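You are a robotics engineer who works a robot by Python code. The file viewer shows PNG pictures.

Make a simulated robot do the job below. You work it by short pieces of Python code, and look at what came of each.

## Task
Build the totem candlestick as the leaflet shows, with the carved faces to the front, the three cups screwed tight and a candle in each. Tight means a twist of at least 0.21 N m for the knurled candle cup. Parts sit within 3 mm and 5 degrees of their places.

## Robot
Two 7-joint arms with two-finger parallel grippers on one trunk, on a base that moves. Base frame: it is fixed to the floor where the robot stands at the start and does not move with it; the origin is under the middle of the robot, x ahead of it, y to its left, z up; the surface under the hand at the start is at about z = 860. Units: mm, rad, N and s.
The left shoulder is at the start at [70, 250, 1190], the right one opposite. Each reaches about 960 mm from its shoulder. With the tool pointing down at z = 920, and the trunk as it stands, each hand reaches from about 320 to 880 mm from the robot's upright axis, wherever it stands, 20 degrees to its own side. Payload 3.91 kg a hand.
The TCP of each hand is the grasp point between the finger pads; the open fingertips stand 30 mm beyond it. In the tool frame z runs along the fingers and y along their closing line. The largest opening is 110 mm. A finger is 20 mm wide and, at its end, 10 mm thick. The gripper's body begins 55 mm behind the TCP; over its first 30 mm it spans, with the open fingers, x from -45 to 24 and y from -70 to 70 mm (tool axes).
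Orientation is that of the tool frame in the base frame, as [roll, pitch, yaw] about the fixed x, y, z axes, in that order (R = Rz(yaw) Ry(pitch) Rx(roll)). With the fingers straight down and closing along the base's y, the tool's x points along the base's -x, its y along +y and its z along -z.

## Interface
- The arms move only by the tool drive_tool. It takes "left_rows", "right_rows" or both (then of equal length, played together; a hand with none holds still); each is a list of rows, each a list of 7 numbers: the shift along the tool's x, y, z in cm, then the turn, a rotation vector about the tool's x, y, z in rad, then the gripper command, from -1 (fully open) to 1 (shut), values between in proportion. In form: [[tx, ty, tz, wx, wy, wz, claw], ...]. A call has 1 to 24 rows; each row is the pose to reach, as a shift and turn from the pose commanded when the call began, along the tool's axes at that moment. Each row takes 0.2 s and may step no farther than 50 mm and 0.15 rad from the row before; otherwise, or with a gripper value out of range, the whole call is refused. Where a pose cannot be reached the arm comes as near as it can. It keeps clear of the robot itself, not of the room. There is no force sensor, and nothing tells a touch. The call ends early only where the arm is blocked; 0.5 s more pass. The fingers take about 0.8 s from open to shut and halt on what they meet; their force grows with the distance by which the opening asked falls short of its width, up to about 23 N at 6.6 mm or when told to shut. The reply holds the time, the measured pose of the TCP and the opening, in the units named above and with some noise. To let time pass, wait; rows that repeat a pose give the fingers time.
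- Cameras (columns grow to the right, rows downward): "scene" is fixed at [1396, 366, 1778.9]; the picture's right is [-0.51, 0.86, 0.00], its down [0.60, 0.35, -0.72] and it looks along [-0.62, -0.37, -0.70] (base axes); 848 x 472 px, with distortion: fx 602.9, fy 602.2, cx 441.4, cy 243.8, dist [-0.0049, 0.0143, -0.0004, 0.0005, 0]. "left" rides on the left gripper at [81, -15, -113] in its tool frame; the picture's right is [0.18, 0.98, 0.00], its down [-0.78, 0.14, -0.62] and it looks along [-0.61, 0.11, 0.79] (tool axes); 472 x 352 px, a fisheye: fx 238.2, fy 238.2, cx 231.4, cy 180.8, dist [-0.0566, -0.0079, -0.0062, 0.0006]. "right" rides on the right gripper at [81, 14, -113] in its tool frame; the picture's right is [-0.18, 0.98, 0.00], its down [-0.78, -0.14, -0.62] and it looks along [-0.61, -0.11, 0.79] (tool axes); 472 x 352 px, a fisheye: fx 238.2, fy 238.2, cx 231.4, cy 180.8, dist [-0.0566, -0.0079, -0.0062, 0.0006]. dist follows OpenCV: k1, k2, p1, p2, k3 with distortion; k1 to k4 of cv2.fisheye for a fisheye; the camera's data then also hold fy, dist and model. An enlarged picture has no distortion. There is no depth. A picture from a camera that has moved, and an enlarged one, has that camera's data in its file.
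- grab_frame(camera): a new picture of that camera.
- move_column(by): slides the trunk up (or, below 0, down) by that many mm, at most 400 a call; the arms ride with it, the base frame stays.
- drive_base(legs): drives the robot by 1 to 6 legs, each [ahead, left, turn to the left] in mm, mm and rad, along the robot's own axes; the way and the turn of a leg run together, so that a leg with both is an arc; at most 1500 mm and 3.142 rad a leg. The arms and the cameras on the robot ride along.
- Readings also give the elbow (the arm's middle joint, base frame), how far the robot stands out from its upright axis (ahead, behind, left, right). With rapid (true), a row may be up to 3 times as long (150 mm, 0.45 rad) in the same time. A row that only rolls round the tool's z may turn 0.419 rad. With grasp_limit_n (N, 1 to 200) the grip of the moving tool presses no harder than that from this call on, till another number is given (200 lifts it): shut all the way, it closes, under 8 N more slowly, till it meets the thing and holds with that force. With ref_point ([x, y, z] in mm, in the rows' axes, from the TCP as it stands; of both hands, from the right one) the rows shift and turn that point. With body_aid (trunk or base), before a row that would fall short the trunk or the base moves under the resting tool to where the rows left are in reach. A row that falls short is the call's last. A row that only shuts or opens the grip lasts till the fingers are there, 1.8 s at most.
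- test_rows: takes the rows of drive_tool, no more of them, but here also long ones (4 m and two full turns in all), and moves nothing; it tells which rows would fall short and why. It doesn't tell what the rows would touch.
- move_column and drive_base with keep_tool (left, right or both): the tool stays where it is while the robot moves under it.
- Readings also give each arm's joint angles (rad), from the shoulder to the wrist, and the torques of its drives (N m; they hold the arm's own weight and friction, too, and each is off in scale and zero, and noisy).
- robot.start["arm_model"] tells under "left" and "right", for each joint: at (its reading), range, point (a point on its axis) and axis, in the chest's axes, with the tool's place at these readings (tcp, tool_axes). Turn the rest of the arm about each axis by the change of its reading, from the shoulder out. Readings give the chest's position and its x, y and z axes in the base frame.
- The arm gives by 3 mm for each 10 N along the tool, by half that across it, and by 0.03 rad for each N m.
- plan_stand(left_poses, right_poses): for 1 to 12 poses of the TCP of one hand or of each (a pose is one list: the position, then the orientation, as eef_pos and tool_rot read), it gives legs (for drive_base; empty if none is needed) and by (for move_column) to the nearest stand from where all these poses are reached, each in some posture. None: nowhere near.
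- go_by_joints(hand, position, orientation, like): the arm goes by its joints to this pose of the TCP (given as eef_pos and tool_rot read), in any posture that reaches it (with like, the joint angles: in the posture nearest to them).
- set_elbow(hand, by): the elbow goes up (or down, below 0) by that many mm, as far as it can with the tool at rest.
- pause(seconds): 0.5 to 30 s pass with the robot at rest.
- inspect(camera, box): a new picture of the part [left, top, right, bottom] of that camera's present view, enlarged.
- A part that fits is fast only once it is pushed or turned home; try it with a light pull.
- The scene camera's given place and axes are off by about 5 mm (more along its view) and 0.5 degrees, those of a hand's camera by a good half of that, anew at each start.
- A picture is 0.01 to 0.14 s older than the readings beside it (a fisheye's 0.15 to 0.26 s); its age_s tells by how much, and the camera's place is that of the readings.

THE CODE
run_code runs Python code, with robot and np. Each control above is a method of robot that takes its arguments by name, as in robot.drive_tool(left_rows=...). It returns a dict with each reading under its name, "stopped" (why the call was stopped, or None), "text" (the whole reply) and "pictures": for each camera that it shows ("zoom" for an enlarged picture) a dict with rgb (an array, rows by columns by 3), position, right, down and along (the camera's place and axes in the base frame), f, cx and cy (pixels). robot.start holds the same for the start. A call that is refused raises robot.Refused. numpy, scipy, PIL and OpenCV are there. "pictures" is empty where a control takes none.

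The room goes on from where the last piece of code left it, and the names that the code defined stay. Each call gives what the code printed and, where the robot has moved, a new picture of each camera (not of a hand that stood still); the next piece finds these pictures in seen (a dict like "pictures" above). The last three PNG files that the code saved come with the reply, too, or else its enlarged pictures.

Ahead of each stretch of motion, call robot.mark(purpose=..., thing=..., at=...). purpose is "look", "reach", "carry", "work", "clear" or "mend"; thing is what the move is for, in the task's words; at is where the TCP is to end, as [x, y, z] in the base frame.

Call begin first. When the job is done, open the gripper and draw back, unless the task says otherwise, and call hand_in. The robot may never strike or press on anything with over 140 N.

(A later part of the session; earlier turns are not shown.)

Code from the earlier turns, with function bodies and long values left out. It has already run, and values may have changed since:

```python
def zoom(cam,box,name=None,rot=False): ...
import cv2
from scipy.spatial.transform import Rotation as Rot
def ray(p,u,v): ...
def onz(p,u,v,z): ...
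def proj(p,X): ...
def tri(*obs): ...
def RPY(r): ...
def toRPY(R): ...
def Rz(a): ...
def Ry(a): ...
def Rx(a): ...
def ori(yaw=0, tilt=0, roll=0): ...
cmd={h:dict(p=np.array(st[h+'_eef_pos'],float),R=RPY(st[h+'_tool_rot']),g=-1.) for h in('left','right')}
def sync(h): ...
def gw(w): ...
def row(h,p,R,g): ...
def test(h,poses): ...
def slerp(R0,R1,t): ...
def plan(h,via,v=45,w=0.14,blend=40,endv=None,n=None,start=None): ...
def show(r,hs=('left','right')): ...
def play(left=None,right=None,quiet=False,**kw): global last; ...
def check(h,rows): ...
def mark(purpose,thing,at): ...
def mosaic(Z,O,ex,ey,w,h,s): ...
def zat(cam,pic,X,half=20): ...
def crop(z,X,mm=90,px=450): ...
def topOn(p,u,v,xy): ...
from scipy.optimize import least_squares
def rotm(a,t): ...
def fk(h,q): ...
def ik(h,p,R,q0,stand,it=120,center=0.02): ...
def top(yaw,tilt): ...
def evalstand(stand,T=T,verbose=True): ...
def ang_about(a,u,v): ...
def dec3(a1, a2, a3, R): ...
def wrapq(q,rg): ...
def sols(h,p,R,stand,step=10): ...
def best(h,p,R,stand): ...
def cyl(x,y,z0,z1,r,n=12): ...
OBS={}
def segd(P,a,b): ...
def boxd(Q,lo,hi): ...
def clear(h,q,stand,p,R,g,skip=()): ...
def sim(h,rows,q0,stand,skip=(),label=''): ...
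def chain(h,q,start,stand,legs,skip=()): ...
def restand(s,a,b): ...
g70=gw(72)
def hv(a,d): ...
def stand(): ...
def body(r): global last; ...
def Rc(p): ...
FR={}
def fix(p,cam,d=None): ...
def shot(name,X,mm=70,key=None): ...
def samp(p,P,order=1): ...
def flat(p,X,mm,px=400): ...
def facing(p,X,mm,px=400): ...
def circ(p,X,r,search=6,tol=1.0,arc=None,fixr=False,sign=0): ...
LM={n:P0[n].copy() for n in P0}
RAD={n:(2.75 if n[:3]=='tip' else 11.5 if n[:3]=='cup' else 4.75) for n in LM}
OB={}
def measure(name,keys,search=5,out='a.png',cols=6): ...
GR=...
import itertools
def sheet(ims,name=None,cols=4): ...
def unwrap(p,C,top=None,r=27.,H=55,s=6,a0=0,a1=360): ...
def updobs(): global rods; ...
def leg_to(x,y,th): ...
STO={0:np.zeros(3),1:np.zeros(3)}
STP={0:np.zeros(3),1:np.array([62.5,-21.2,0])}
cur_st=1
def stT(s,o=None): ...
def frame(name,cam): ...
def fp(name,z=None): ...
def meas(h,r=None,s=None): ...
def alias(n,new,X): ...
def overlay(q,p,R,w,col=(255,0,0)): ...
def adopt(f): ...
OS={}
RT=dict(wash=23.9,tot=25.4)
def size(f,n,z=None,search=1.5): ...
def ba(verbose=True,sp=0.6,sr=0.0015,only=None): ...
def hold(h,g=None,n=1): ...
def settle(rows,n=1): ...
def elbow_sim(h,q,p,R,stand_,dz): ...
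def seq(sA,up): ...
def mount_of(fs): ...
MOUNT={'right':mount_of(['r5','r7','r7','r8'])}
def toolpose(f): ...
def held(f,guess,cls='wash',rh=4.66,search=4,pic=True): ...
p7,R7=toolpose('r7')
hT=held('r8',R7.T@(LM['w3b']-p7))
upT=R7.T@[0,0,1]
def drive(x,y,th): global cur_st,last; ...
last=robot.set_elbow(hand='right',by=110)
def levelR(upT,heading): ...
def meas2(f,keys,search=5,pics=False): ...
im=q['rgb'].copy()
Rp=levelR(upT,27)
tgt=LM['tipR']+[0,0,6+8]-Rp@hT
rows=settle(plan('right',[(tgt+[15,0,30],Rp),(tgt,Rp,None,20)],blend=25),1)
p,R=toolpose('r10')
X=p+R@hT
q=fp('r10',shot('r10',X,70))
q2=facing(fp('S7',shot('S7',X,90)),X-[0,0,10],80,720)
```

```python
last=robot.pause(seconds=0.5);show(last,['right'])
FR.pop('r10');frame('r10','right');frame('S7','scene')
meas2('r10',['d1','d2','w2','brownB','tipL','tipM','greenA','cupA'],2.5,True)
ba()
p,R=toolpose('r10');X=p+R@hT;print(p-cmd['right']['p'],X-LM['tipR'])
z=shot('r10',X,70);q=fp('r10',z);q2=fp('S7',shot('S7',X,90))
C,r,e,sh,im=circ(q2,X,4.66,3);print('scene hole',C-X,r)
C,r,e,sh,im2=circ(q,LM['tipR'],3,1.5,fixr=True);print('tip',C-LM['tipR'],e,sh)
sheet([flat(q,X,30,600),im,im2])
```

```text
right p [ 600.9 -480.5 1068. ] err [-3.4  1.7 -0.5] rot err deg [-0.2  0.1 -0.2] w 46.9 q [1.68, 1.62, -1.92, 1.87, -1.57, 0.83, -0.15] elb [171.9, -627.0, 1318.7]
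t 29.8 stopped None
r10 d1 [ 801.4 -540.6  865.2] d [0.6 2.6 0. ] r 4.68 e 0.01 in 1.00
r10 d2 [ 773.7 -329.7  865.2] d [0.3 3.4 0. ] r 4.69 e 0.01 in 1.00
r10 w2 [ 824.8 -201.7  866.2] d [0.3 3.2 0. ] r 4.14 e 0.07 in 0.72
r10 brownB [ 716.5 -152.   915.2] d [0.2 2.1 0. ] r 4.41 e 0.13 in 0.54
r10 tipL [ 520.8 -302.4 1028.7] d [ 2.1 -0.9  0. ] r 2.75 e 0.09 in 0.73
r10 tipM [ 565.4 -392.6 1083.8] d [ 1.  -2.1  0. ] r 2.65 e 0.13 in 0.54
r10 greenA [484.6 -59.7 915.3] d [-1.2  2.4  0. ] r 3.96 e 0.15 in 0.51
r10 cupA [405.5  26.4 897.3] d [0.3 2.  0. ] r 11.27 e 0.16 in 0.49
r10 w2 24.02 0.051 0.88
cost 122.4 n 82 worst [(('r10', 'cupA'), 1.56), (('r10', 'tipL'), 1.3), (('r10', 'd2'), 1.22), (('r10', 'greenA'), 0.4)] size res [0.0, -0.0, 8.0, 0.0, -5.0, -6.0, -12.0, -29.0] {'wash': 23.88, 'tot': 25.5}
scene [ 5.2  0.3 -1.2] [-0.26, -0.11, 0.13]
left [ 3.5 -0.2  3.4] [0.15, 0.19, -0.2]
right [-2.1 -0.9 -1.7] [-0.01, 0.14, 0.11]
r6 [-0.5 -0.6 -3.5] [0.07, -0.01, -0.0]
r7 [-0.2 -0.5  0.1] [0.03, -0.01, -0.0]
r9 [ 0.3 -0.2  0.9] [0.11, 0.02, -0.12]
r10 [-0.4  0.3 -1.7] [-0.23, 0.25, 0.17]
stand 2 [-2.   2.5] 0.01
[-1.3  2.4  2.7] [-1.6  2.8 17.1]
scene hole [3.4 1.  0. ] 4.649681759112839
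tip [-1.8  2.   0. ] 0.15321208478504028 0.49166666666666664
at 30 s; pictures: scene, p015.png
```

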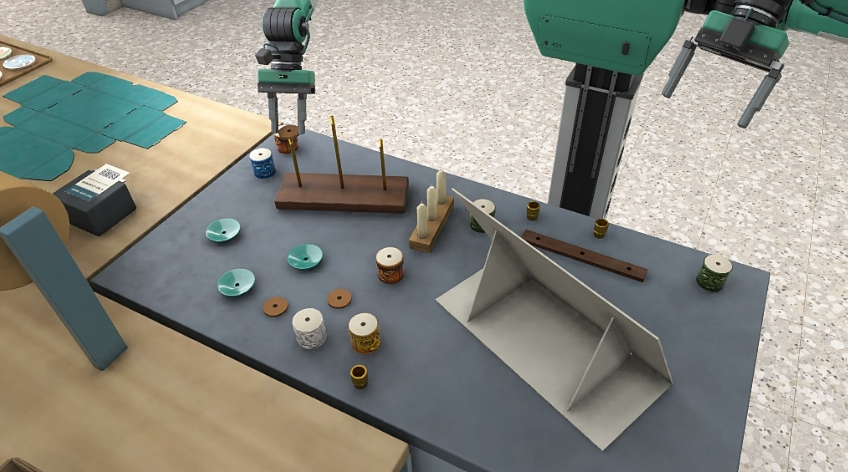

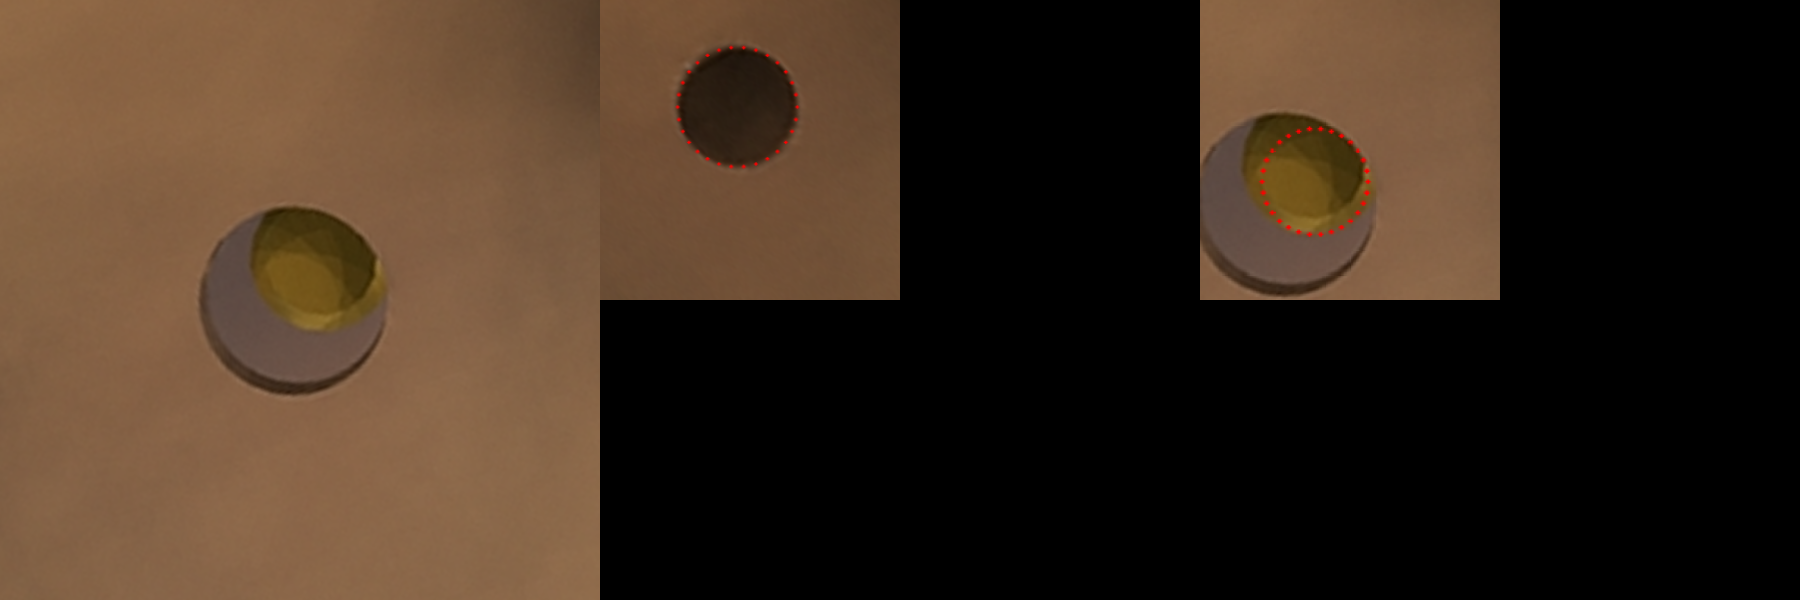

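```python
def drop(f):
    for D in(OB,OS):
        for k in [k for k in D if k[0]==f]: D.pop(k)
    FR[f]['d']=np.zeros(6)
def fit1(f,n,search):
    z=FR[f]['Z'].get(n) or shot(f,LM[n],70 if n in GR['w']+GR['tot'] else 40,n)
    if z is None: return None
    p=fp(f,z);C,r,e,sh,im=circ(p,LM[n],RAD[n],search,tol=0.3)
    ok=sh>0.84 and abs(r-RAD[n])<0.06+0.025*RAD[n]
    cv2.putText(im,f+' '+n+('' if ok else ' NO'),(5,20),0,0.6,(255,255,0),2)
    if ok: d=Rc(p).T@(C-p['position']);OB[f,n]=d/np.linalg.norm(d)
    return ok,C-LM[n],r,sh,im
def pnp(f,sp=1.5,sr=0.003):
    """refine only this frame's camera pose from its landmarks"""
    ks=[k[1] for k in OB if k[0]==f]
    if not ks: return
    dd=np.array([OB[f,n] for n in ks]);X=np.array([LM[n] for n in ks]);F=FR[f];lo=F.get('loose',1)
    def res(d):
        F['d']=d;p=fp(f);v=(X-p['position'])@Rc(p);l=np.linalg.norm(v,axis=1);e=((v-dd*l[:,None])/(0.06+0.0003*l)[:,None]).ravel()
        es=[(RT[c]-k*(p['position'][2]-LM[n][2]-dz))/0.06 for (ff,n),(c,dz,k) in OS.items() if ff==f]
        e=np.r_[e,es];return np.r_[e/np.sqrt(np.sqrt(1+(e/3)**2)),d/np.array([sp]*3+[sr]*3)/lo]
    s=least_squares(res,F['d'].copy(),x_scale=[1,1,1,.002,.002,.002]);r=res(s.x);return round(s.cost,1)
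def locate(f,keys,search=6,pics=False,verbose=True):
    out={}
    for n in keys:
        if n[:3]!='tip': out[n]=fit1(f,n,search)
    pnp(f)
    for n in keys:
        if (f,n) not in OB: out[n]=fit1(f,n,1.0)
    for n in keys:
        if (f,n) in OB:
            import io,contextlib
            with contextlib.redirect_stdout(io.StringIO()): size(f,n)
    c=pnp(f)
    if verbose: print(f,'used',[n for n in keys if (f,n) in OB],'missed',[n for n in keys if (f,n) not in OB],'cost',c,'d',FR[f]['d'][:3],np.degrees(FR[f]['d'][3:]).round(2).tolist())
    if pics: sheet([o[4] for o in out.values() if o],cols=8)
for n in RAD:
    if abs(RAD[n]-4.7)<.01: RAD[n]=4.78 if n[:3]=='bar' else 4.66
drop('r10');ba(False)
locate('r10',['d1','d2','w2','brownB','tipL','tipM','greenA','cupA','cupB','bar0'],7,True);ba()
p,R=toolpose('r10');X=p+R@hT;print(p-cmd['right']['p'],X-LM['tipR'])
q=fp('r10',z);q2=fp('S7',shot('S7',X,90))
C,r,e,sh,im=circ(q2,X,4.66,3);print('scene hole',C-X,r)
def ring(im,q,C,r,col):
    a=np.radians(np.arange(0,360,15));uv=proj(q,C+r*np.stack([np.cos(a),np.sin(a),0*a],1))
    for u in uv: cv2.circle(im,tuple((u*16).astype(int).tolist()),24,col,-1,cv2.LINE_AA,4)
c=crop(q,X,24,600);im=c['rgb'].copy();ring(im,c,X,4.66,(255,0,0));ring(im,c,LM['tipR']-[0,0,1.5],4,(0,255,255));sheet([im])
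```

```text
r10 used ['d1', 'd2', 'w2', 'brownB', 'tipL', 'tipM', 'greenA', 'cupA', 'bar0'] missed ['cupB'] cost 1.9 d [1.9 0.4 1. ] [-0.03, 0.09, 0.09]
cost 28.7 n 83 worst [(('r2', 'cupB'), 0.21), (('r9', 'cupB'), 0.19), (('r2', 'bar2'), 0.16), (('r2', 'bar1'), 0.13)] size res [9.0, 1.0, -3.0, -4.0, -10.0, 0.0, 3.0, -0.0] {'wash': 23.86, 'tot': 25.47}
scene [ 3.   0.2 -1.7] [-0.24, -0.03, 0.2]
left [3.7 0.6 4.4] [0.14, 0.08, -0.17]
right [-1.6 -0.2 -1.8] [0.07, 0.03, 0.19]
r6 [-0.5 -0.4 -4.1] [0.06, -0.01, -0.0]
r7 [-0.3 -0.4 -0.4] [0.03, -0.02, -0.0]
r9 [-0.8 -0.2  0.8] [0.09, 0.03, -0.03]
r10 [0.9 0.1 0.8] [-0.03, 0.08, 0.07]
stand 2 [-2.6  0.1] 0.09
[-0.8  1.9  0. ] [-0.7  1.  13.4]
scene hole [-1.5 -1.4  0. ] 4.6679868302841605
at 30 s; pictures: p017.png
```

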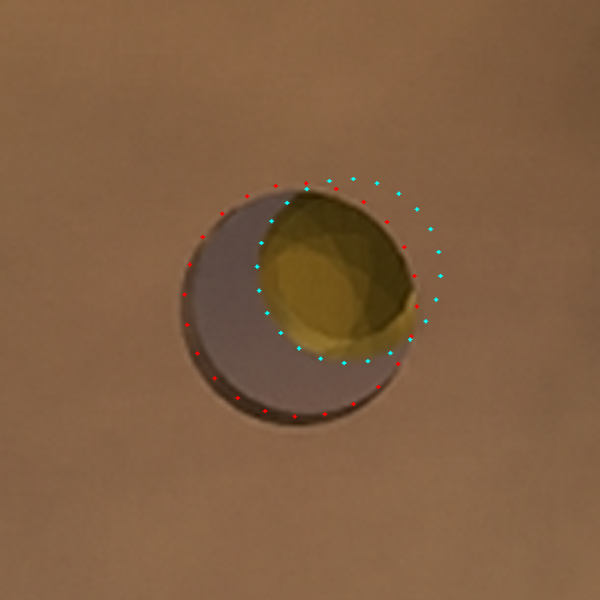

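```python
def held2(f,S,guess,ro,dz=0,rh=4.66,search=2.5,pic=False):
    """top centre of the held part: outer circle in the hand camera, hole in the scene camera"""
    p,R=toolpose(f);X=p+R@np.array(guess,float);q=fp(f,shot(f,X,80));q2=fp(S,shot(S,X,90))
    C,r,e,sh,im=circ(q,X+[0,0,dz],ro,search,tol=0.8);C2,r2,e2,sh2,im2=circ(q2,X,rh,search+2,tol=0.4)
    Y,d=tri((q,*proj(q,C-[0,0,dz])),(q2,*proj(q2,C2)))
    print('held',np.round(R.T@(Y-p),2).tolist(),'miss %.2f'%d[0],'r %.2f (%.2f) %.2f (%.2f)'%(r,sh,r2,sh2))
    if pic: sheet([im,im2])
    return R.T@(Y-p),Y
hT,X=held2('r10','S7',hT,23.86,-.5);print(X-LM['tipR'])
ims=[]
for k in 'RML':
    F_=np.array([*LM['tip'+k][:2],888]);q=facing(fp('S7',shot('S7',F_,50)),F_,30,450);im=q['rgb'].copy()
    for zz,col in((888,(0,255,255)),(885,(255,0,0))): ring(im,q,np.array([*F_[:2],zz]),4,col)
    ims.append(im)
sheet(ims)
```

```text
held [-7.41, 0.07, 24.47] miss 0.03 r 23.85 (0.74) 4.67 (1.00)
[-1.2  0.6 14.4]
at 30 s; pictures: p018.png
```

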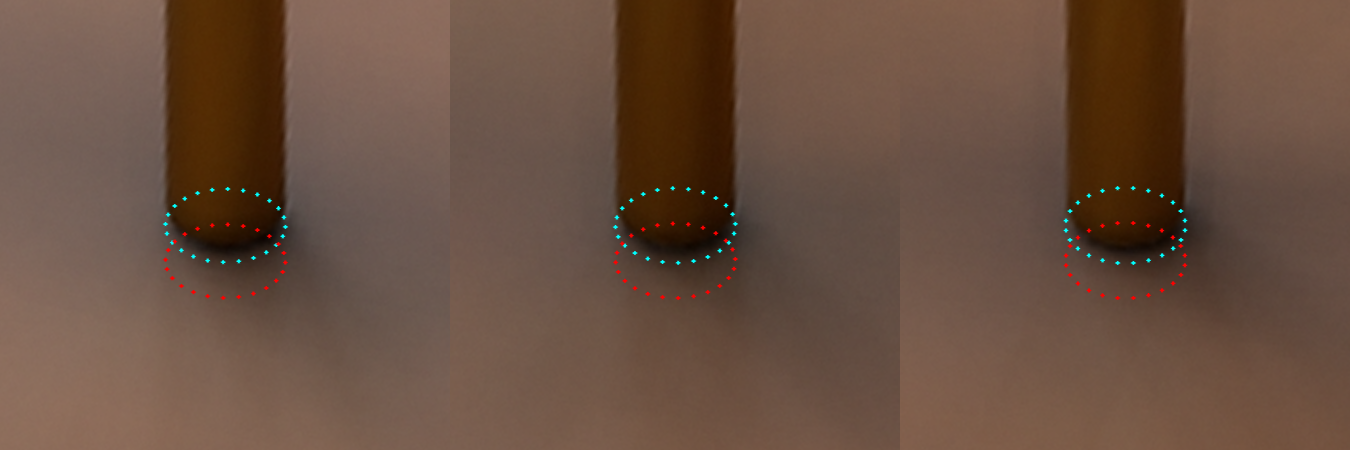

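```python
adopt('r10')
Rp=levelR(upT,27)
def at(k,z,hT,R): return np.array([*LM['tip'+k][:2],z])-R@hT
tz=LM['tipR'][2]
rows=[(at('R',tz+z,hT,Rp),Rp,1.) for z in(12,9,5,0,-6,-12,-16,-16)]
r=play(right=rows)
frame('r11','right');frame('S8','scene')
locate('r11',['d1','d2','brownB','tipL','tipM','greenA'],5)
p,R=toolpose('r11');print(p-cmd['right']['p']);X=p+R@hT
q=fp('r11',shot('r11',X,70));q2=facing(fp('S8',shot('S8',X,90)),X,70,600)
sheet([flat(q,X,30,600),q2])
```

```text
adopt r10 shift [-0.8  1.9  0. ] [-0.06, 0.14, -0.18]
right p [ 603.4 -483.9 1039.6] err [-1.3 -2.   1.4] rot err deg [-0.   0.2  0.5] w 46.9 q [1.63, 1.59, -1.95, 1.84, -1.57, 0.75, -0.18] elb [179.8, -625.4, 1317.2]
t 31.5 stopped None
r11 used ['d1', 'd2', 'brownB', 'tipL', 'tipM', 'greenA'] missed [] cost 1.8 d [ 1.1  0.2 -2.4] [0.02, -0.02, 0.01]
[ 0.1 -1.3  3.6]
at 32 s; pictures: scene, right, p019.png
```

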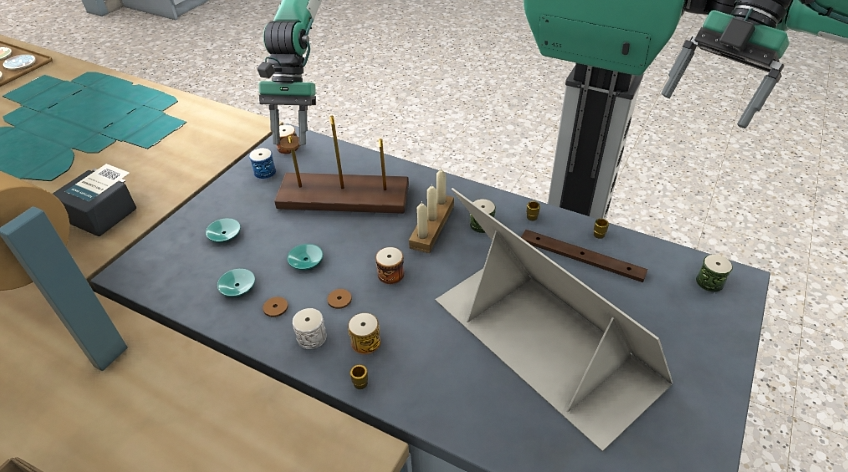

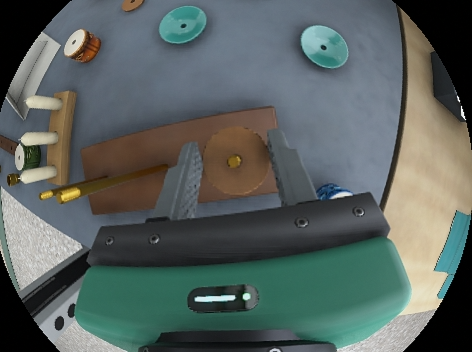

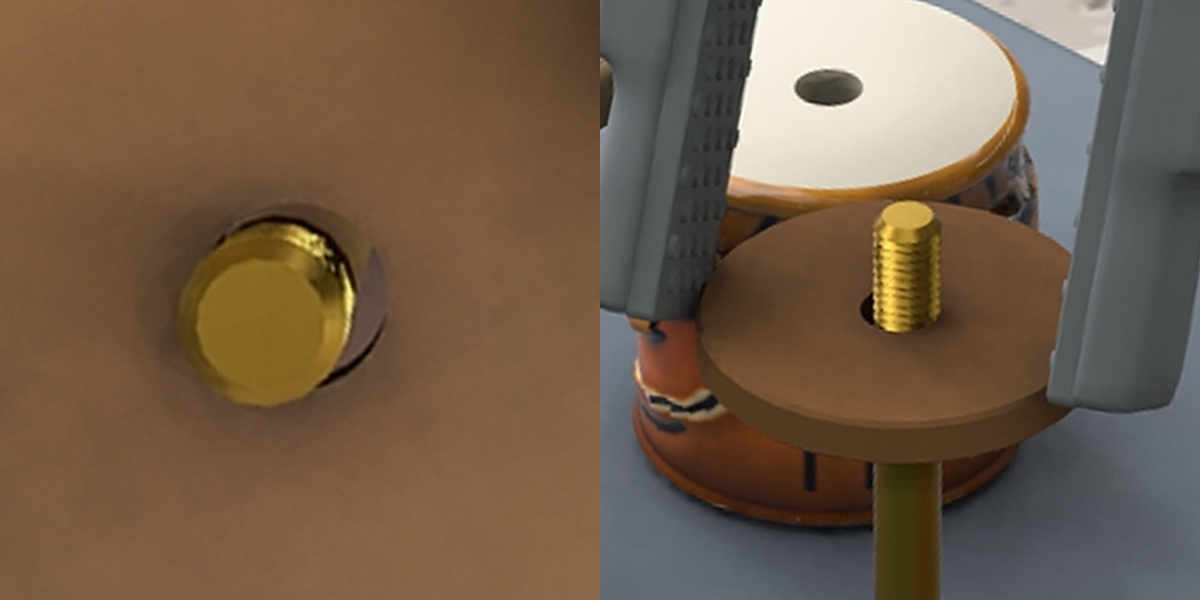

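```python
drop('r11')
cmd['right']['p']=cmd['right']['p']+[0,-0.9,1.0]
rows=plan('right',[(at('R',910,hT,Rp),Rp,None,35),(at('R',896.5,hT,Rp),Rp,None,10)],blend=5)
rows=rows+[(rows[-1][0],Rp,gw(66))]
r=play(right=rows)
frame('r12','right');frame('S9','scene')
locate('r12',['d1','d2','brownB','greenA'],5)
p,R=toolpose('r12');print(p-cmd['right']['p']);X=np.array([*LM['tipR'][:2],895])
q2=facing(fp('S9',shot('S9',X,100)),X,90,600);sheet([q2])
for k in 'RML': print(fit1('S9','tip'+k,2)[:4]);OB.pop(('S9','tip'+k),0)
```

```text
right p [ 604.2 -481.3  920. ] err [-0.5  0.6 -1.4] rot err deg [ 0.2 -0.1  0.3] w 65.9 q [1.4, 1.44, -2.05, 1.69, -1.56, 0.41, -0.2] elb [234.4, -616.5, 1306.5]
t 33.2 stopped None
r12 used ['d1', 'brownB'] missed ['d2', 'greenA'] cost 0.9 d [ 0.7 -1.4 -0.3] [0.02, 0.05, 0.12]
[ 0.8  0.4 -1.4]
(np.True_, array([-0., -0.,  0.]), np.float64(2.9574734495345116), 0.975)
(np.True_, array([ 0., -0.,  0.]), np.float64(2.9676994100541534), 0.8583333333333333)
(np.True_, array([-0., -0.,  0.]), np.float64(2.9573513156951567), 0.8916666666666667)
at 33 s; pictures: scene, right, p020.png
```

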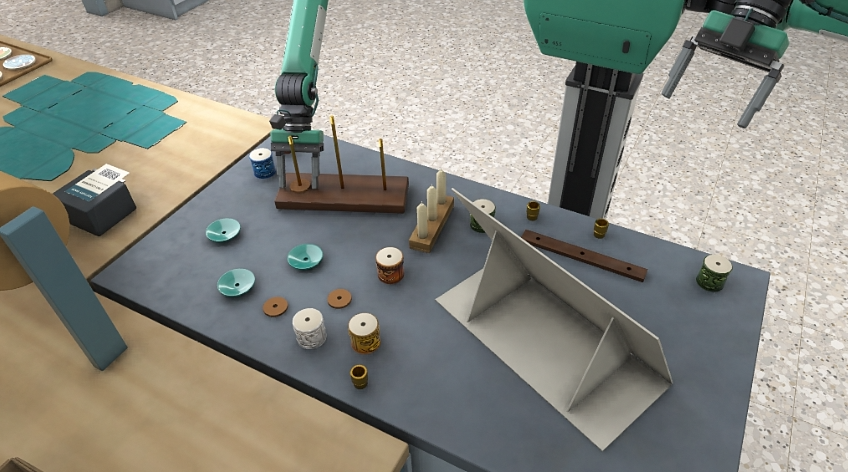

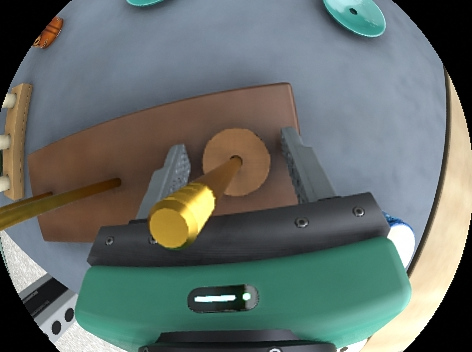

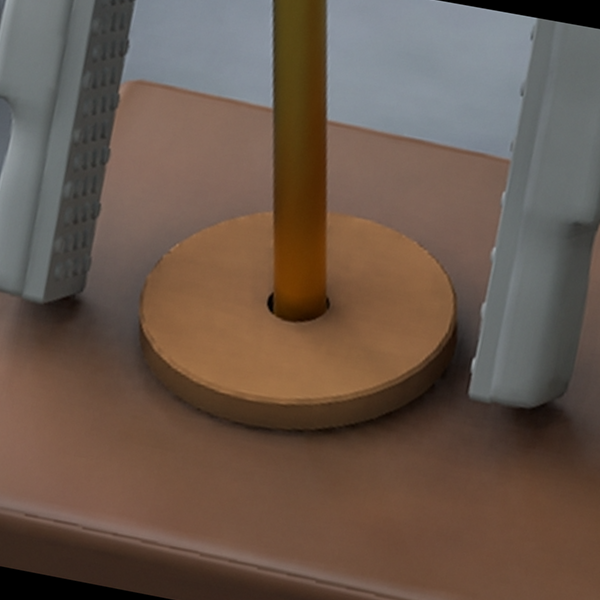

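```python
def clear(h,q,stand,p,R,g,skip=()):
    x,y,th,z=stand;C=Rz(th);o=np.array([x,y,z])+C@[4,0,0]
    t,Rt,P,A=fk(h,q);P=P@C.T+o;w=55*(1-g)/2 if g<0.5 else GW[h]/2;sy=15 if h=='right' else -16;res=[];Rm=MOUNT['right'][1]
    if h=='left': Rm=np.diag([1,-1,1])@Rm@np.diag([-1,1,1])
    for n,O in OBS.items():
        if n in skip: continue
        Q=(O-p)@R
        ds=dict(upper=segd(O,P[1],P[3]).min()-60,fore=segd(O,P[3],P[5]).min()-55,wrist=segd(O,P[5],p-R[:,2]*150).min()-45,
          body=min(boxd(Q,(-24,-max(63,w+16),-110),(24,max(63,w+16),-55)).min(),boxd(Q,(-45,-22,-105),(0,22,-55)).min()),
          cam=min(boxd((Q-[88,sy,-123])@Rm,(-14,-14,-14),(14,14,14)).min(),segd(Q,np.array([80,sy,-125.]),np.array([30,5,-130.])).min()-7),
          fing=min(boxd(Q,(-10,w,-55),(10,w+10,30)).min(),boxd(Q,(-10,-w-10,-55),(10,-w,30)).min(),boxd(Q,(-10,w,-55),(10,w+16,3)).min(),boxd(Q,(-10,-w-16,-55),(10,-w,3)).min()))
        k=min(ds,key=ds.get);res.append((round(float(ds[k]),1),k,n))
    return res
GW=dict(left=48,right=48)
def tiltgrasp(X,heading,tilt,zc=860.5,ahead=0.5):
    """TCP pose that puts the low fingertip corner at height zc beside point X"""
    R=top(heading,tilt);c=np.array([X[0],X[1],zc])-hv(heading,ahead);return c-R@[-10,0,30],R
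drop('r12')
q0=last['right_joint angles'];p0=cmd['right']['p']
for hp,hr in((15,30),(40,40),(-10,15)):
    g,Rg=tiltgrasp(LM['w2'],hp,42);pm,Rm_=tiltgrasp(LM['tipM'],hr,42,890)
    chain('right',q0,cmd['right'],stand(),[('w2',[([*p0[:2],1085],None),((740,-400,1080),None),(g+[0,0,90],Rg),(g+[0,0,25],Rg),(g,Rg)]),
      ('toM',[(g+[0,0,100],None,1),(pm+[70,30,235],Rm_),(pm+[0,0,215],Rm_)]),('down',[(pm,Rm_)])]);print()
```

```text
w2 rows 15 err 0.0 margin (0.38, 5) q [1.23, 0.72, -1.84, 1.33, -2.48, 0.5, 1.09] elb [ 448. -450. 1220.] [(0.2, 'body', 'brownB'), (3.6, 'fore', 'rodM'), (9.3, 'body', 'rodR')]
toM rows 12 err 0.0 margin (0.33, 4) q [1.78, 1.76, -1.92, 2.18, -1.68, 0.75, -0.01] elb [ 113. -626. 1309.] [(14.7, 'fore', 'rodM'), (20.4, 'body', 'brownB'), (56.7, 'fing', 'yellow')]
down rows 6 err 0.0 margin (0.25, 5) q [1.43, 1.48, -2.22, 1.93, -2.61, 0.16, 0.8] elb [ 218. -618. 1309.] [(10.0, 'cam', 'rodM'), (42.2, 'body', 'rodR'), (48.4, 'body', 'rodL')]

w2 rows 15 err 0.0 margin (0.54, 3) q [1.22, 0.74, -1.8, 1.2, -1.44, 0.32, -0.29] elb [ 442. -458. 1218.] [(-11.6, 'fore', 'rodM'), (9.3, 'body', 'rodR'), (17.6, 'body', 'brownB')]
toM rows 12 err 0.0 margin (0.4, 4) q [1.68, 1.74, -1.82, 2.11, -1.43, 0.75, -0.35] elb [ 119. -627. 1318.] [(3.0, 'fore', 'rodM'), (27.7, 'body', 'brownB'), (43.9, 'fing', 'white')]
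down rows 6 err 0.0 margin (0.4, 3) q [1.4, 1.48, -2.17, 1.87, -1.33, 0.14, -0.61] elb [ 218. -618. 1308.] [(9.7, 'cam', 'rodM'), (32.3, 'body', 'rodR'), (59.1, 'fing', 'rodL')]

w2 rows 15 err 0.0 margin (0.25, 5) q [1.25, 0.62, -1.86, 1.34, -2.62, 0.86, 1.59] elb [ 468. -416. 1217.] [(0.0, 'body', 'brownB'), (9.3, 'body', 'rodR'), (32.5, 'fore', 'rodM')]
toM rows 12 err 0.0 margin (0.24, 4) q [1.73, 1.74, -1.88, 2.27, -2.03, 0.8, 0.52] elb [ 119. -627. 1314.] [(8.0, 'body', 'brownB'), (29.2, 'fing', 'rodM'), (52.4, 'fing', 'yellow')]
down rows 6 err 66.1 margin (0.02, 5) q [1.19, 1.47, -1.98, 2.02, -2.84, 0.42, 1.37] elb [ 219. -617. 1299.] [(10.0, 'cam', 'rodM'), (32.9, 'body', 'rodL'), (58.8, 'fing', 'rodR')]
at 33 s; pictures: none, as the robot has not moved
```

```python
for hp in(-15,0,15,30):
    g,Rg=tiltgrasp(LM['w2'],hp,30);pm,Rm_=tiltgrasp(LM['tipM'],27,30,890)
    chain('right',q0,cmd['right'],stand(),[('w2',[([*p0[:2],1090],None),((740,-400,1090),None),(g+[0,0,90],Rg),(g+[0,0,25],Rg),(g,Rg)]),
      ('toM',[(g+[0,0,100],None,1),(pm+[70,30,235],Rm_),(pm+[0,0,215],Rm_)]),('down',[(pm+[0,0,40],Rm_)])],skip=('rodR',));print()
```

```text
w2 rows 15 err 0.0 margin (0.54, 3) q [1.33, 0.56, -1.93, 1.22, -2.21, 0.87, 1.41] elb [ 487. -393. 1240.] [(13.9, 'body', 'brownB'), (34.9, 'body', 'rodM'), (43.5, 'fing', 'yellow')]
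toM rows 12 err 0.0 margin (0.36, 4) q [1.83, 1.65, -1.9, 2.15, -1.7, 1.01, 0.14] elb [ 156. -627. 1318.] [(27.4, 'body', 'brownB'), (29.2, 'fing', 'rodM'), (48.3, 'fing', 'white')]
down rows 5 err 0.0 margin (0.37, 4) q [1.58, 1.49, -2.18, 2.01, -2.04, 0.53, 0.35] elb [ 214. -619. 1318.] [(10.1, 'body', 'rodM'), (35.7, 'body', 'rodL'), (148.5, 'body', 'blue')]

w2 rows 15 err 0.0 margin (0.54, 3) q [1.34, 0.61, -1.94, 1.24, -2.15, 0.72, 1.12] elb [ 479. -411. 1244.] [(15.1, 'body', 'brownB'), (34.9, 'body', 'rodM'), (45.6, 'fing', 'yellow')]
toM rows 12 err 0.0 margin (0.36, 4) q [1.83, 1.65, -1.9, 2.15, -1.7, 1.01, 0.14] elb [ 156. -627. 1318.] [(27.9, 'body', 'brownB'), (29.2, 'fing', 'rodM'), (51.4, 'fing', 'yellow')]
down rows 5 err 0.0 margin (0.37, 4) q [1.58, 1.49, -2.18, 2.01, -2.04, 0.53, 0.35] elb [ 214. -619. 1318.] [(10.1, 'body', 'rodM'), (35.7, 'body', 'rodL'), (148.5, 'body', 'blue')]

w2 rows 15 err 0.0 margin (0.54, 3) q [1.34, 0.64, -1.94, 1.23, -1.98, 0.59, 0.73] elb [ 472. -424. 1245.] [(15.8, 'body', 'brownB'), (34.9, 'body', 'rodM'), (50.5, 'fing', 'yellow')]
toM rows 12 err 0.0 margin (0.36, 4) q [1.82, 1.65, -1.89, 2.15, -1.7, 1.01, 0.14] elb [ 156. -627. 1319.] [(29.2, 'fing', 'rodM'), (34.7, 'body', 'brownB'), (54.8, 'fing', 'yellow')]
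down rows 5 err 0.0 margin (0.37, 4) q [1.57, 1.5, -2.16, 2.01, -2.04, 0.53, 0.35] elb [ 214. -619. 1317.] [(10.1, 'body', 'rodM'), (35.7, 'body', 'rodL'), (148.5, 'body', 'blue')]

w2 rows 15 err 0.0 margin (0.54, 3) q [1.32, 0.66, -1.91, 1.18, -1.69, 0.53, 0.2] elb [ 467. -430. 1241.] [(15.0, 'body', 'brownB'), (29.8, 'fore', 'rodM'), (46.8, 'fing', 'white')]
toM rows 12 err 0.0 margin (0.36, 4) q [1.81, 1.65, -1.88, 2.15, -1.7, 1.0, 0.14] elb [ 156. -627. 1319.] [(29.2, 'fing', 'rodM'), (34.3, 'body', 'brownB'), (47.0, 'fing', 'white')]
down rows 5 err 0.0 margin (0.37, 4) q [1.56, 1.5, -2.15, 2.01, -2.04, 0.54, 0.34] elb [ 214. -619. 1317.] [(10.1, 'body', 'rodM'), (35.7, 'body', 'rodL'), (148.5, 'body', 'blue')]
at 33 s; pictures: none, as the robot has not moved
```

```python
import io,contextlib
_f=itertools.count(20)
def look(h,keys,search=5,pics=False):
    k=next(_f);f=h[0]+str(k);S='S%d'%k;frame(f,h);frame(S,'scene')
    vis=[]
    for n in keys:
        u,v=proj(fp(f),LM[n])
        if 8<u<464 and 8<v<344: vis.append(n)
    locate(f,vis,search,pics);p,R=toolpose(f);print(f,'pose-cmd',p-cmd[h]['p'],np.degrees(Rot.from_matrix(R@cmd[h]['R'].T).as_rotvec()).round(2).tolist())
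    return f,S
def go(h,via,ns=2,skip=(),minclear=3,**kw):
    rows=plan(h,via,**kw);q=sim(h,rows,last[h+'_joint angles'],stand(),skip)
    t=check(h,rows)
    if 'every row' not in t: print(t);raise RuntimeError('out of reach')
    return play(**{h:settle(rows,ns)})
g,Rg=tiltgrasp(LM['w2'],15,30);p0=cmd['right']['p']
mark('reach','washer',g)
r=go('right',[([*p0[:2],1090],None),((740,-400,1090),None,g70),(g+[0,0,90],Rg),(g+[0,0,25],Rg,None,30)],blend=[20,60,45])
f,S=look('right',['w2','w1','white','yellow','cupC','d3','d1'])
```

```text
rows 16 err 0.0 margin (0.54, 3) q [1.38, 0.67, -1.93, 1.28, -1.97, 0.63, 0.73] elb [ 470. -432. 1259.] [(9.5, 'body', 'rodR'), (34.9, 'body', 'rodM'), (38.5, 'body', 'brownB')]
right p [ 816.8 -208.8  916.6] err [-1.1 -2.   0.1] rot err deg [-0.  -0.   0.4] w 71.6 q [1.43, 0.67, -2.01, 1.3, -1.96, 0.59, 0.77] elb [474.5, -431.1, 1274.4]
t 37.5 stopped None
r20 used ['w2', 'w1', 'white', 'yellow', 'cupC', 'd3'] missed [] cost 0.3 d [-0.2 -0.   0.4] [0.04, 0.03, 0.07]
r20 pose-cmd [-0.2 -0.6  0.1] [-0.08, -0.03, 0.34]
at 38 s; pictures: scene, right, 298_zoom.png, 299_zoom.png, 300_zoom.png
```

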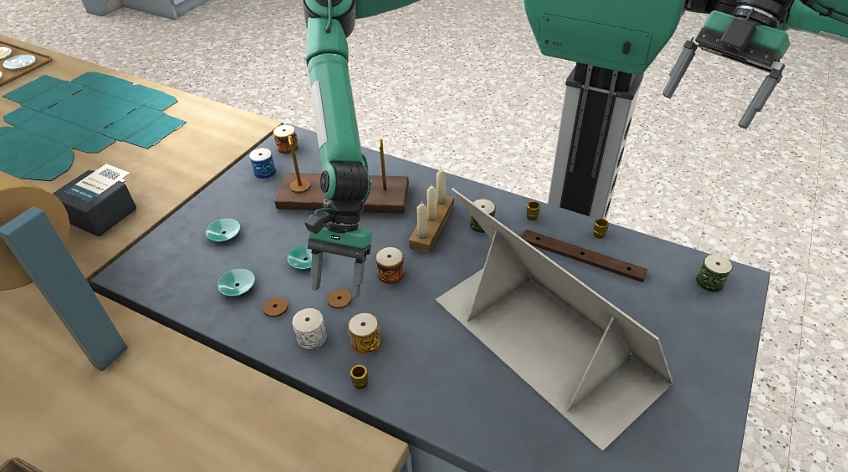

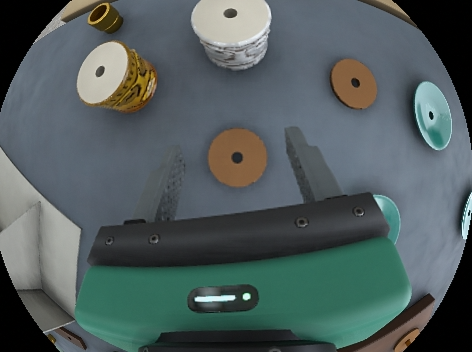

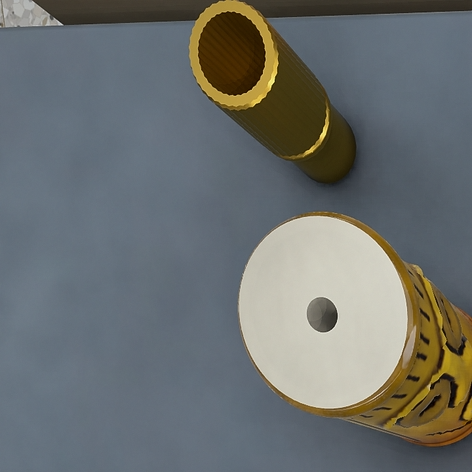

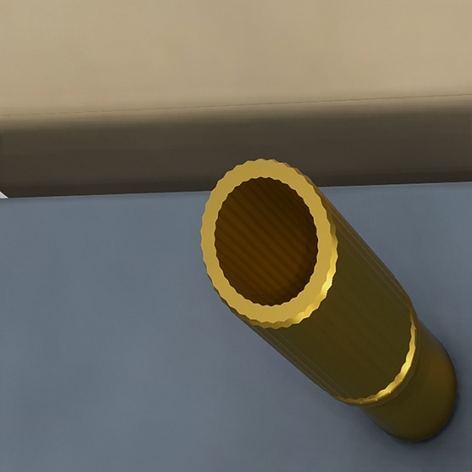

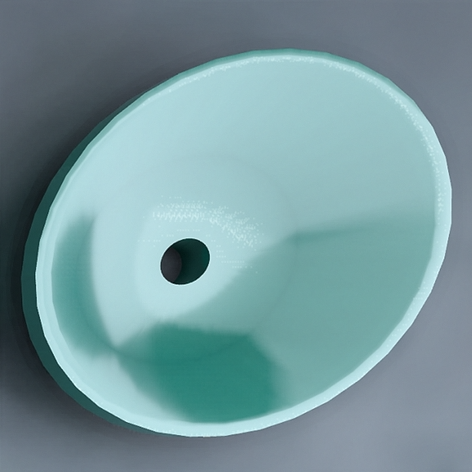

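```python
ba(False);adopt(f);updobs()
g,Rg=tiltgrasp(LM['w2'],15,30,861.0)
rows=plan('right',[(g,Rg)],v=14)+[(g,Rg,g70),(g,Rg,1.)]
r=play(right=rows,grasp_limit_n=10)
assert 44<r['right_gripper_width']<49.5
pg,Rg_=meas('right');upT=Rg.T@[0,0,1];hT=np.array([-7.4,0,24.5])
Rp=levelR(upT,27);tz=LM['tipM'][2];tgt=at('M',tz+14,hT,Rp)
mark('carry','washer',at('M',935,hT,Rp))
r=go('right',[(g+[0,0,110],None),(tgt+[60,25,45],Rp),(tgt+[0,0,35],Rp),(tgt,Rp,None,20)],blend=[50,40,15])
f,S=look('right',['d1','d2','d3','w1','white','yellow','brownB','greenA','tipL','tipR','blue','cupA'])
hT,X=held2(f,S,hT,23.86,-.5,pic=True);print('off',X-LM['tipM'])
```

```text
adopt r20 shift [-0.3 -0.7  0.2] [-0.06, -0.01, 0.37]
right p [ 817.7 -206.3  891.3] err [-0.1  0.7 -0.7] rot err deg [-0.   0.1 -0.1] w 46.9 q [1.38, 0.64, -2.01, 1.25, -1.98, 0.57, 0.79] elb [474.1, -424.5, 1255.6]
t 40.3 stopped None
 rows 13 err 0.0 margin (0.36, 4) q [1.9, 1.65, -2.0, 2.15, -1.72, 0.98, 0.15] elb [ 158. -626. 1316.] [(21.5, 'fing', 'rodM'), (36.5, 'body', 'brownB'), (55.0, 'fing', 'white')]
right p [ 556.9 -394.4 1122.6] err [-2.2 -1.3 -0.8] rot err deg [ 0.1  0.1 -0.4] w 46.4 q [1.88, 1.66, -1.97, 2.17, -1.73, 0.99, 0.17] elb [156.0, -629.4, 1310.2]
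t 43.6 stopped None
r21 used ['d1', 'd2', 'brownB', 'greenA', 'tipR', 'blue', 'cupA'] missed ['tipL'] cost 0.9 d [ 1.2  0.1 -0.5] [0.02, -0.05, 0.0]
r21 pose-cmd [-1.3 -0.6 -1.6] [0.16, 0.01, -0.46]
held [-6.64, -0.1, 24.6] miss 0.07 r 23.70 (0.68) 4.66 (1.00)
off [-0.6 -0.2 12.7]
at 44 s; pictures: scene, right, p021.png
```

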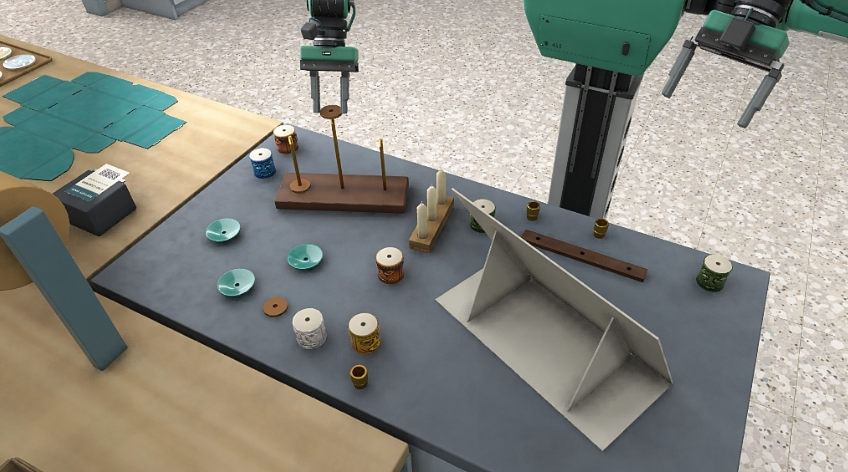

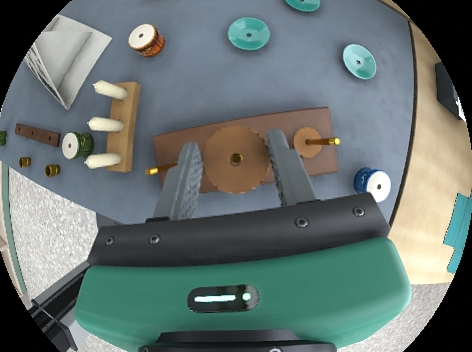

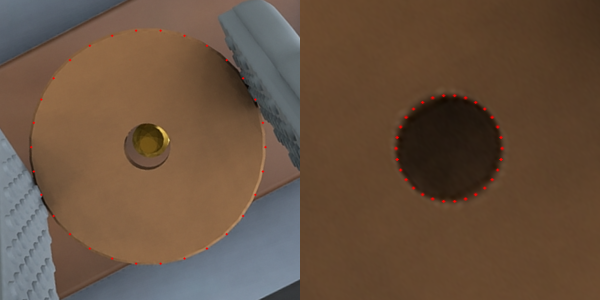

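```python
def adoptp(f,k=1.0,rot=True):
    h=FR[f]['cam'];p,R=toolpose(f);cmd[h]['p']=cmd[h]['p']+k*(p-cmd[h]['p'])
    if rot: cmd[h]['R']=slerp(cmd[h]['R'],R,k)
adoptp(f,0.7)
def thread(h,k,hT,Rp,z0,z1,zs,g=None,v=35):
    """slow from z0 to z1, then on to zs (heights of the part's top)"""
    rows=[(at(k,z,hT,Rp),Rp,1.) for z in np.linspace(z0,z1,int(np.ceil((z0-z1)/5))+1)[1:]]
    s=dict(p=rows[-1][0],R=Rp,g=1.)
    if zs<z1-0.1: rows+=plan(h,[(at(k,min(zs+10,z1-0.05),hT,Rp),Rp,None,v),(at(k,zs,hT,Rp),Rp,None,8)],blend=4,start=s)
    sim(h,rows,last[h+'_joint angles'],stand())
    return rows
rows=thread('right','M',hT,Rp,tz+12.7,tz-2,937)
r=play(right=rows)
if np.linalg.norm(meas('right')[0]-cmd['right']['p'])<4 and r['right_gripper_width']>44:
    r=play(right=hold('right',gw(66)))
```

```text
rows 9 err 0.0 margin (0.34, 3) q [1.64, 1.49, -2.23, 2.01, -2.03, 0.54, 0.34] elb [ 214. -619. 1317.] [(9.7, 'body', 'rodM'), (35.4, 'body', 'rodR'), (35.6, 'body', 'rodL')]
right p [ 556.8 -392.4  960.3] err [-1.7  1.1 -1.3] rot err deg [-0.1 -0.2  0.1] w 46.4 q [1.57, 1.51, -2.15, 2.03, -2.06, 0.56, 0.36] elb [208.6, -620.8, 1311.4]
t 45.8 stopped None
right p [ 556.4 -392.4  960.2] err [-2.1  1.1 -1.4] rot err deg [-0.1 -0.1  0. ] w 65.9 q [1.57, 1.51, -2.15, 2.03, -2.05, 0.56, 0.35] elb [210.2, -623.1, 1310.8]
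t 46.6 stopped None
at 47 s; pictures: scene, right
```

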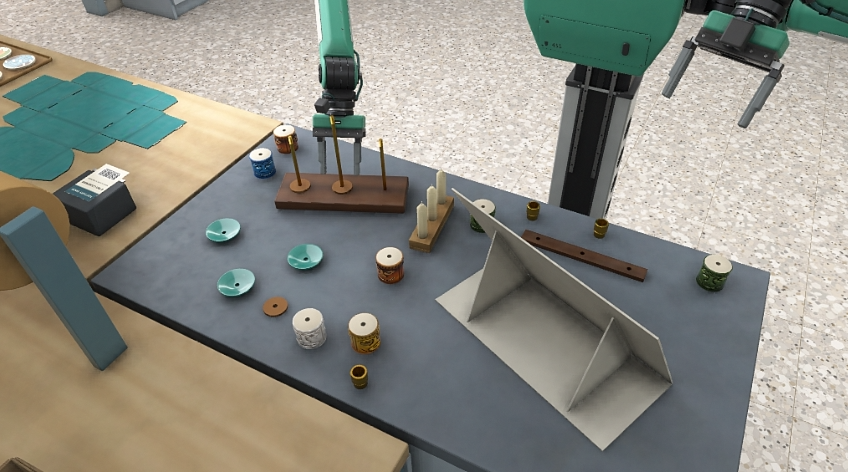

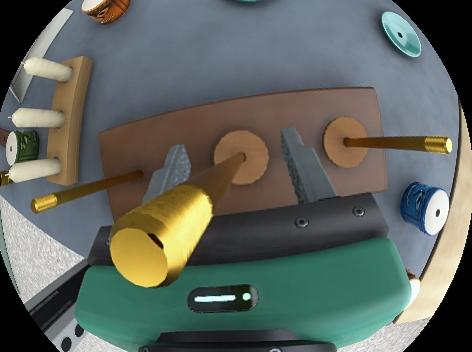

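```python
def basecheck(S):
    o=[]
    for k in 'RML':
        r=fit1(S,'tip'+k,2);OB.pop((S,'tip'+k),0);o.append((k,bool(r[0]),r[1][:2].round(2).tolist()))
    print('tips',o)
frame('Sx','scene');basecheck('Sx')
g,Rg=tiltgrasp(LM['w1'],-5,30);p0=cmd['right']['p']
mark('reach','washer',g)
r=go('right',[([*p0[:2],1145],None),((700,-360,1130),None,g70),(g+[0,0,90],Rg),(g+[0,0,25],Rg,None,30)],blend=[22,60,45])
f,S=look('right',['w1','white','yellow','cupC','d3','d1'])
sheet([FR[f]['Z']['w1']])
```

```text
tips [('R', True, [0.01, 0.0]), ('M', True, [-0.03, 0.0]), ('L', True, [0.01, 0.01])]
 rows 16 err 0.0 margin (0.36, 4) q [1.37, 0.56, -1.95, 0.86, -1.75, 0.65, 0.71] elb [ 489. -394. 1248.] [(9.7, 'body', 'rodM'), (24.1, 'fing', 'd3'), (28.6, 'fing', 'white')]
right p [ 896.8 -297.5  917. ] err [-1.2  3.2  0.5] rot err deg [ 0.2 -0.   0.3] w 71.6 q [1.38, 0.59, -1.92, 0.92, -1.8, 0.67, 0.74] elb [486.6, -406.0, 1247.1]
t 50.3 stopped None
r22 used ['w1', 'white', 'yellow', 'cupC', 'd3', 'd1'] missed [] cost 1.5 d [ 1.  -1.5 -0.7] [0.03, -0.05, 0.09]
r22 pose-cmd [0.2 2.7 1.4] [0.25, 0.0, 0.25]
at 50 s; pictures: scene, right, p022.png
```

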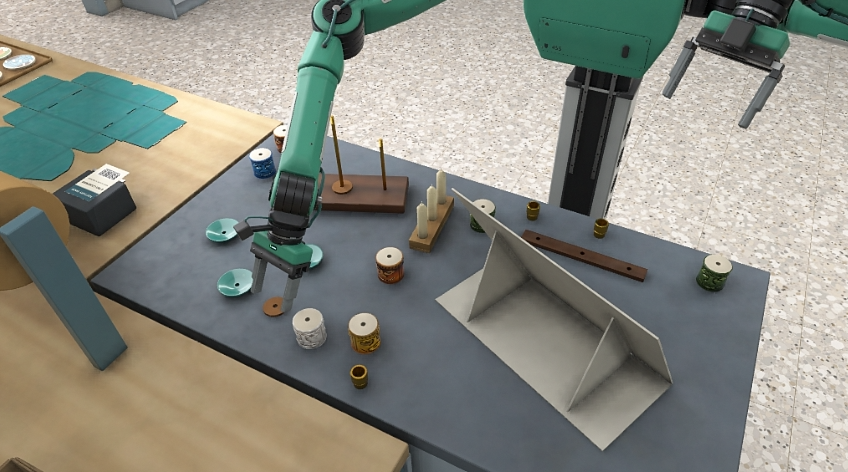

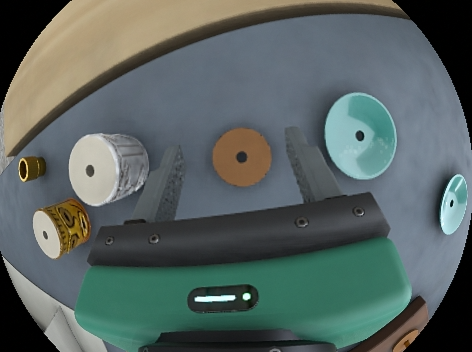

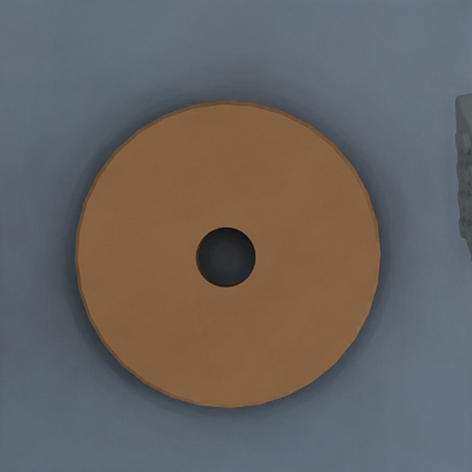

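```python
ba(False);adoptp(f,0.75);updobs()
g,Rg=tiltgrasp(LM['w1'],-5,30,860.8)
rows=plan('right',[(g,Rg)],v=14)+[(g,Rg,g70),(g,Rg,1.)]
r=play(right=rows,grasp_limit_n=10)
assert 44<r['right_gripper_width']<49.5
upT=Rg.T@[0,0,1];hT=np.array([-7.0,0,24.5])
Rp=levelR(upT,36);tz=LM['tipL'][2];tgt=at('L',tz+14,hT,Rp)
mark('carry','washer',at('L',896,hT,Rp))
r=go('right',[(g+[-10,0,110],None),(tgt+[70,35,40],Rp),(tgt+[0,0,35],Rp),(tgt,Rp,None,20)],blend=[50,40,15])
f,S=look('right',['d1','d2','d3','white','yellow','brownB','greenA','tipM','tipR','blue','cupA','cupB','bar0'])
hT,X=held2(f,S,hT,23.86,-.5,pic=True);print('off',X-LM['tipL'])
```

```text
right p [ 896.5 -299.   891.5] err [-1.5  1.5 -0.3] rot err deg [-0.4  0.  -0.1] w 46.8 q [1.33, 0.56, -1.92, 0.85, -1.8, 0.64, 0.74] elb [486.4, -393.7, 1229.3]
t 52.9 stopped None
 rows 14 err 0.0 margin (0.17, 4) q [1.75, 1.57, -2.05, 2.33, -1.93, 0.85, 0.31] elb [ 189. -623. 1315.] [(21.5, 'fing', 'rodL'), (34.7, 'fing', 'd3'), (40.5, 'fing', 'white')]
right p [ 513.5 -305.2 1067.6] err [-0.2  0.1 -0. ] rot err deg [-0.5 -0.1 -0. ] w 46.7 q [1.67, 1.57, -1.96, 2.34, -1.95, 0.86, 0.33] elb [190.2, -626.6, 1314.0]
t 57.0 stopped None
r23 used ['d1', 'd2', 'd3', 'greenA', 'tipM', 'tipR', 'blue', 'cupA', 'cupB', 'bar0'] missed [] cost 1.6 d [-0.3 -1.4  0.7] [-0.05, 0.05, -0.01]
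r23 pose-cmd [0.8 0.5 0. ] [-0.27, -0.28, 0.04]
held [-6.42, -0.35, 25.65] miss 0.01 r 23.62 (0.76) 4.65 (0.95)
off [ 1.6  1.3 13.3]
at 57 s; pictures: scene, right, p023.png
```

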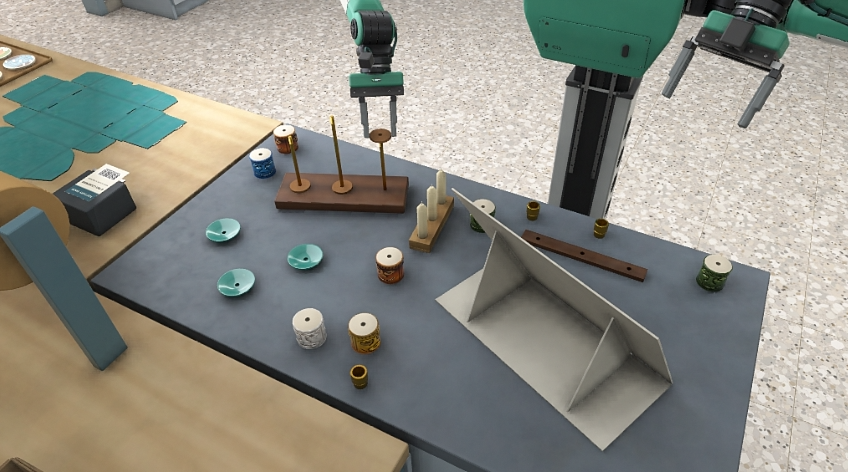

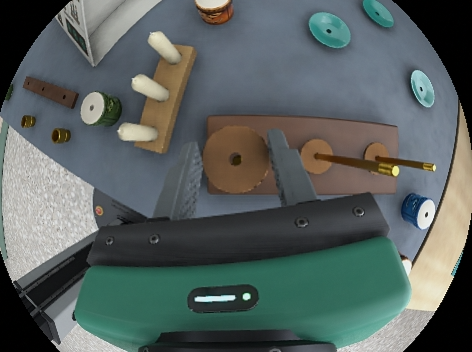

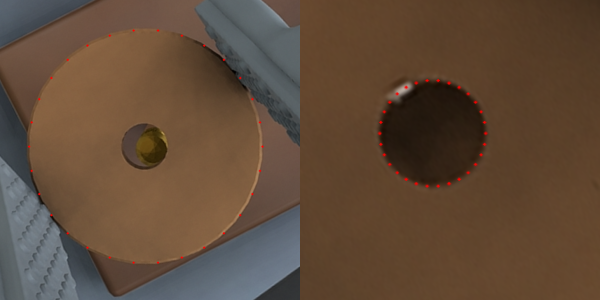

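```python
adoptp(f,0.9)
rows=[(at('L',tz+11.5,hT,Rp),Rp,1.)]+thread('right','L',hT,Rp,tz+11.5,tz-2,897.5)
r=play(right=rows)
if np.linalg.norm(meas('right')[0]-cmd['right']['p'])<4 and r['right_gripper_width']>44:
    r=play(right=hold('right',gw(66)))
frame('Sx','scene');basecheck('Sx')
X=np.array([*LM['tipM'][:2],895]);sheet([facing(fp('Sx',shot('Sx',X,300)),X,300,1200)['rgb'][350:850]])
```

```text
rows 9 err 0.0 margin (0.19, 4) q [1.41, 1.39, -2.13, 2.14, -2.4, 0.53, 0.63] elb [ 253. -608. 1295.] [(10.3, 'body', 'rodL'), (31.4, 'body', 'rodM'), (78.9, 'body', 'candle0')]
right p [ 510.  -307.1  923.1] err [-3.1 -0.9  0.2] rot err deg [ 0.2 -0.1  0. ] w 46.8 q [1.38, 1.39, -2.11, 2.15, -2.43, 0.54, 0.65] elb [252.1, -613.4, 1293.9]
t 59.5 stopped None
right p [ 510.2 -306.7  922.9] err [-2.9 -0.5 -0. ] rot err deg [ 0.2 -0.   0.1] w 65.7 q [1.38, 1.4, -2.11, 2.15, -2.42, 0.54, 0.64] elb [250.9, -613.7, 1293.8]
t 60.1 stopped None
tips [('R', True, [0.01, -0.01]), ('M', True, [0.02, 0.02]), ('L', True, [-0.04, 0.02])]
at 60 s; pictures: scene, right, p024.png
```

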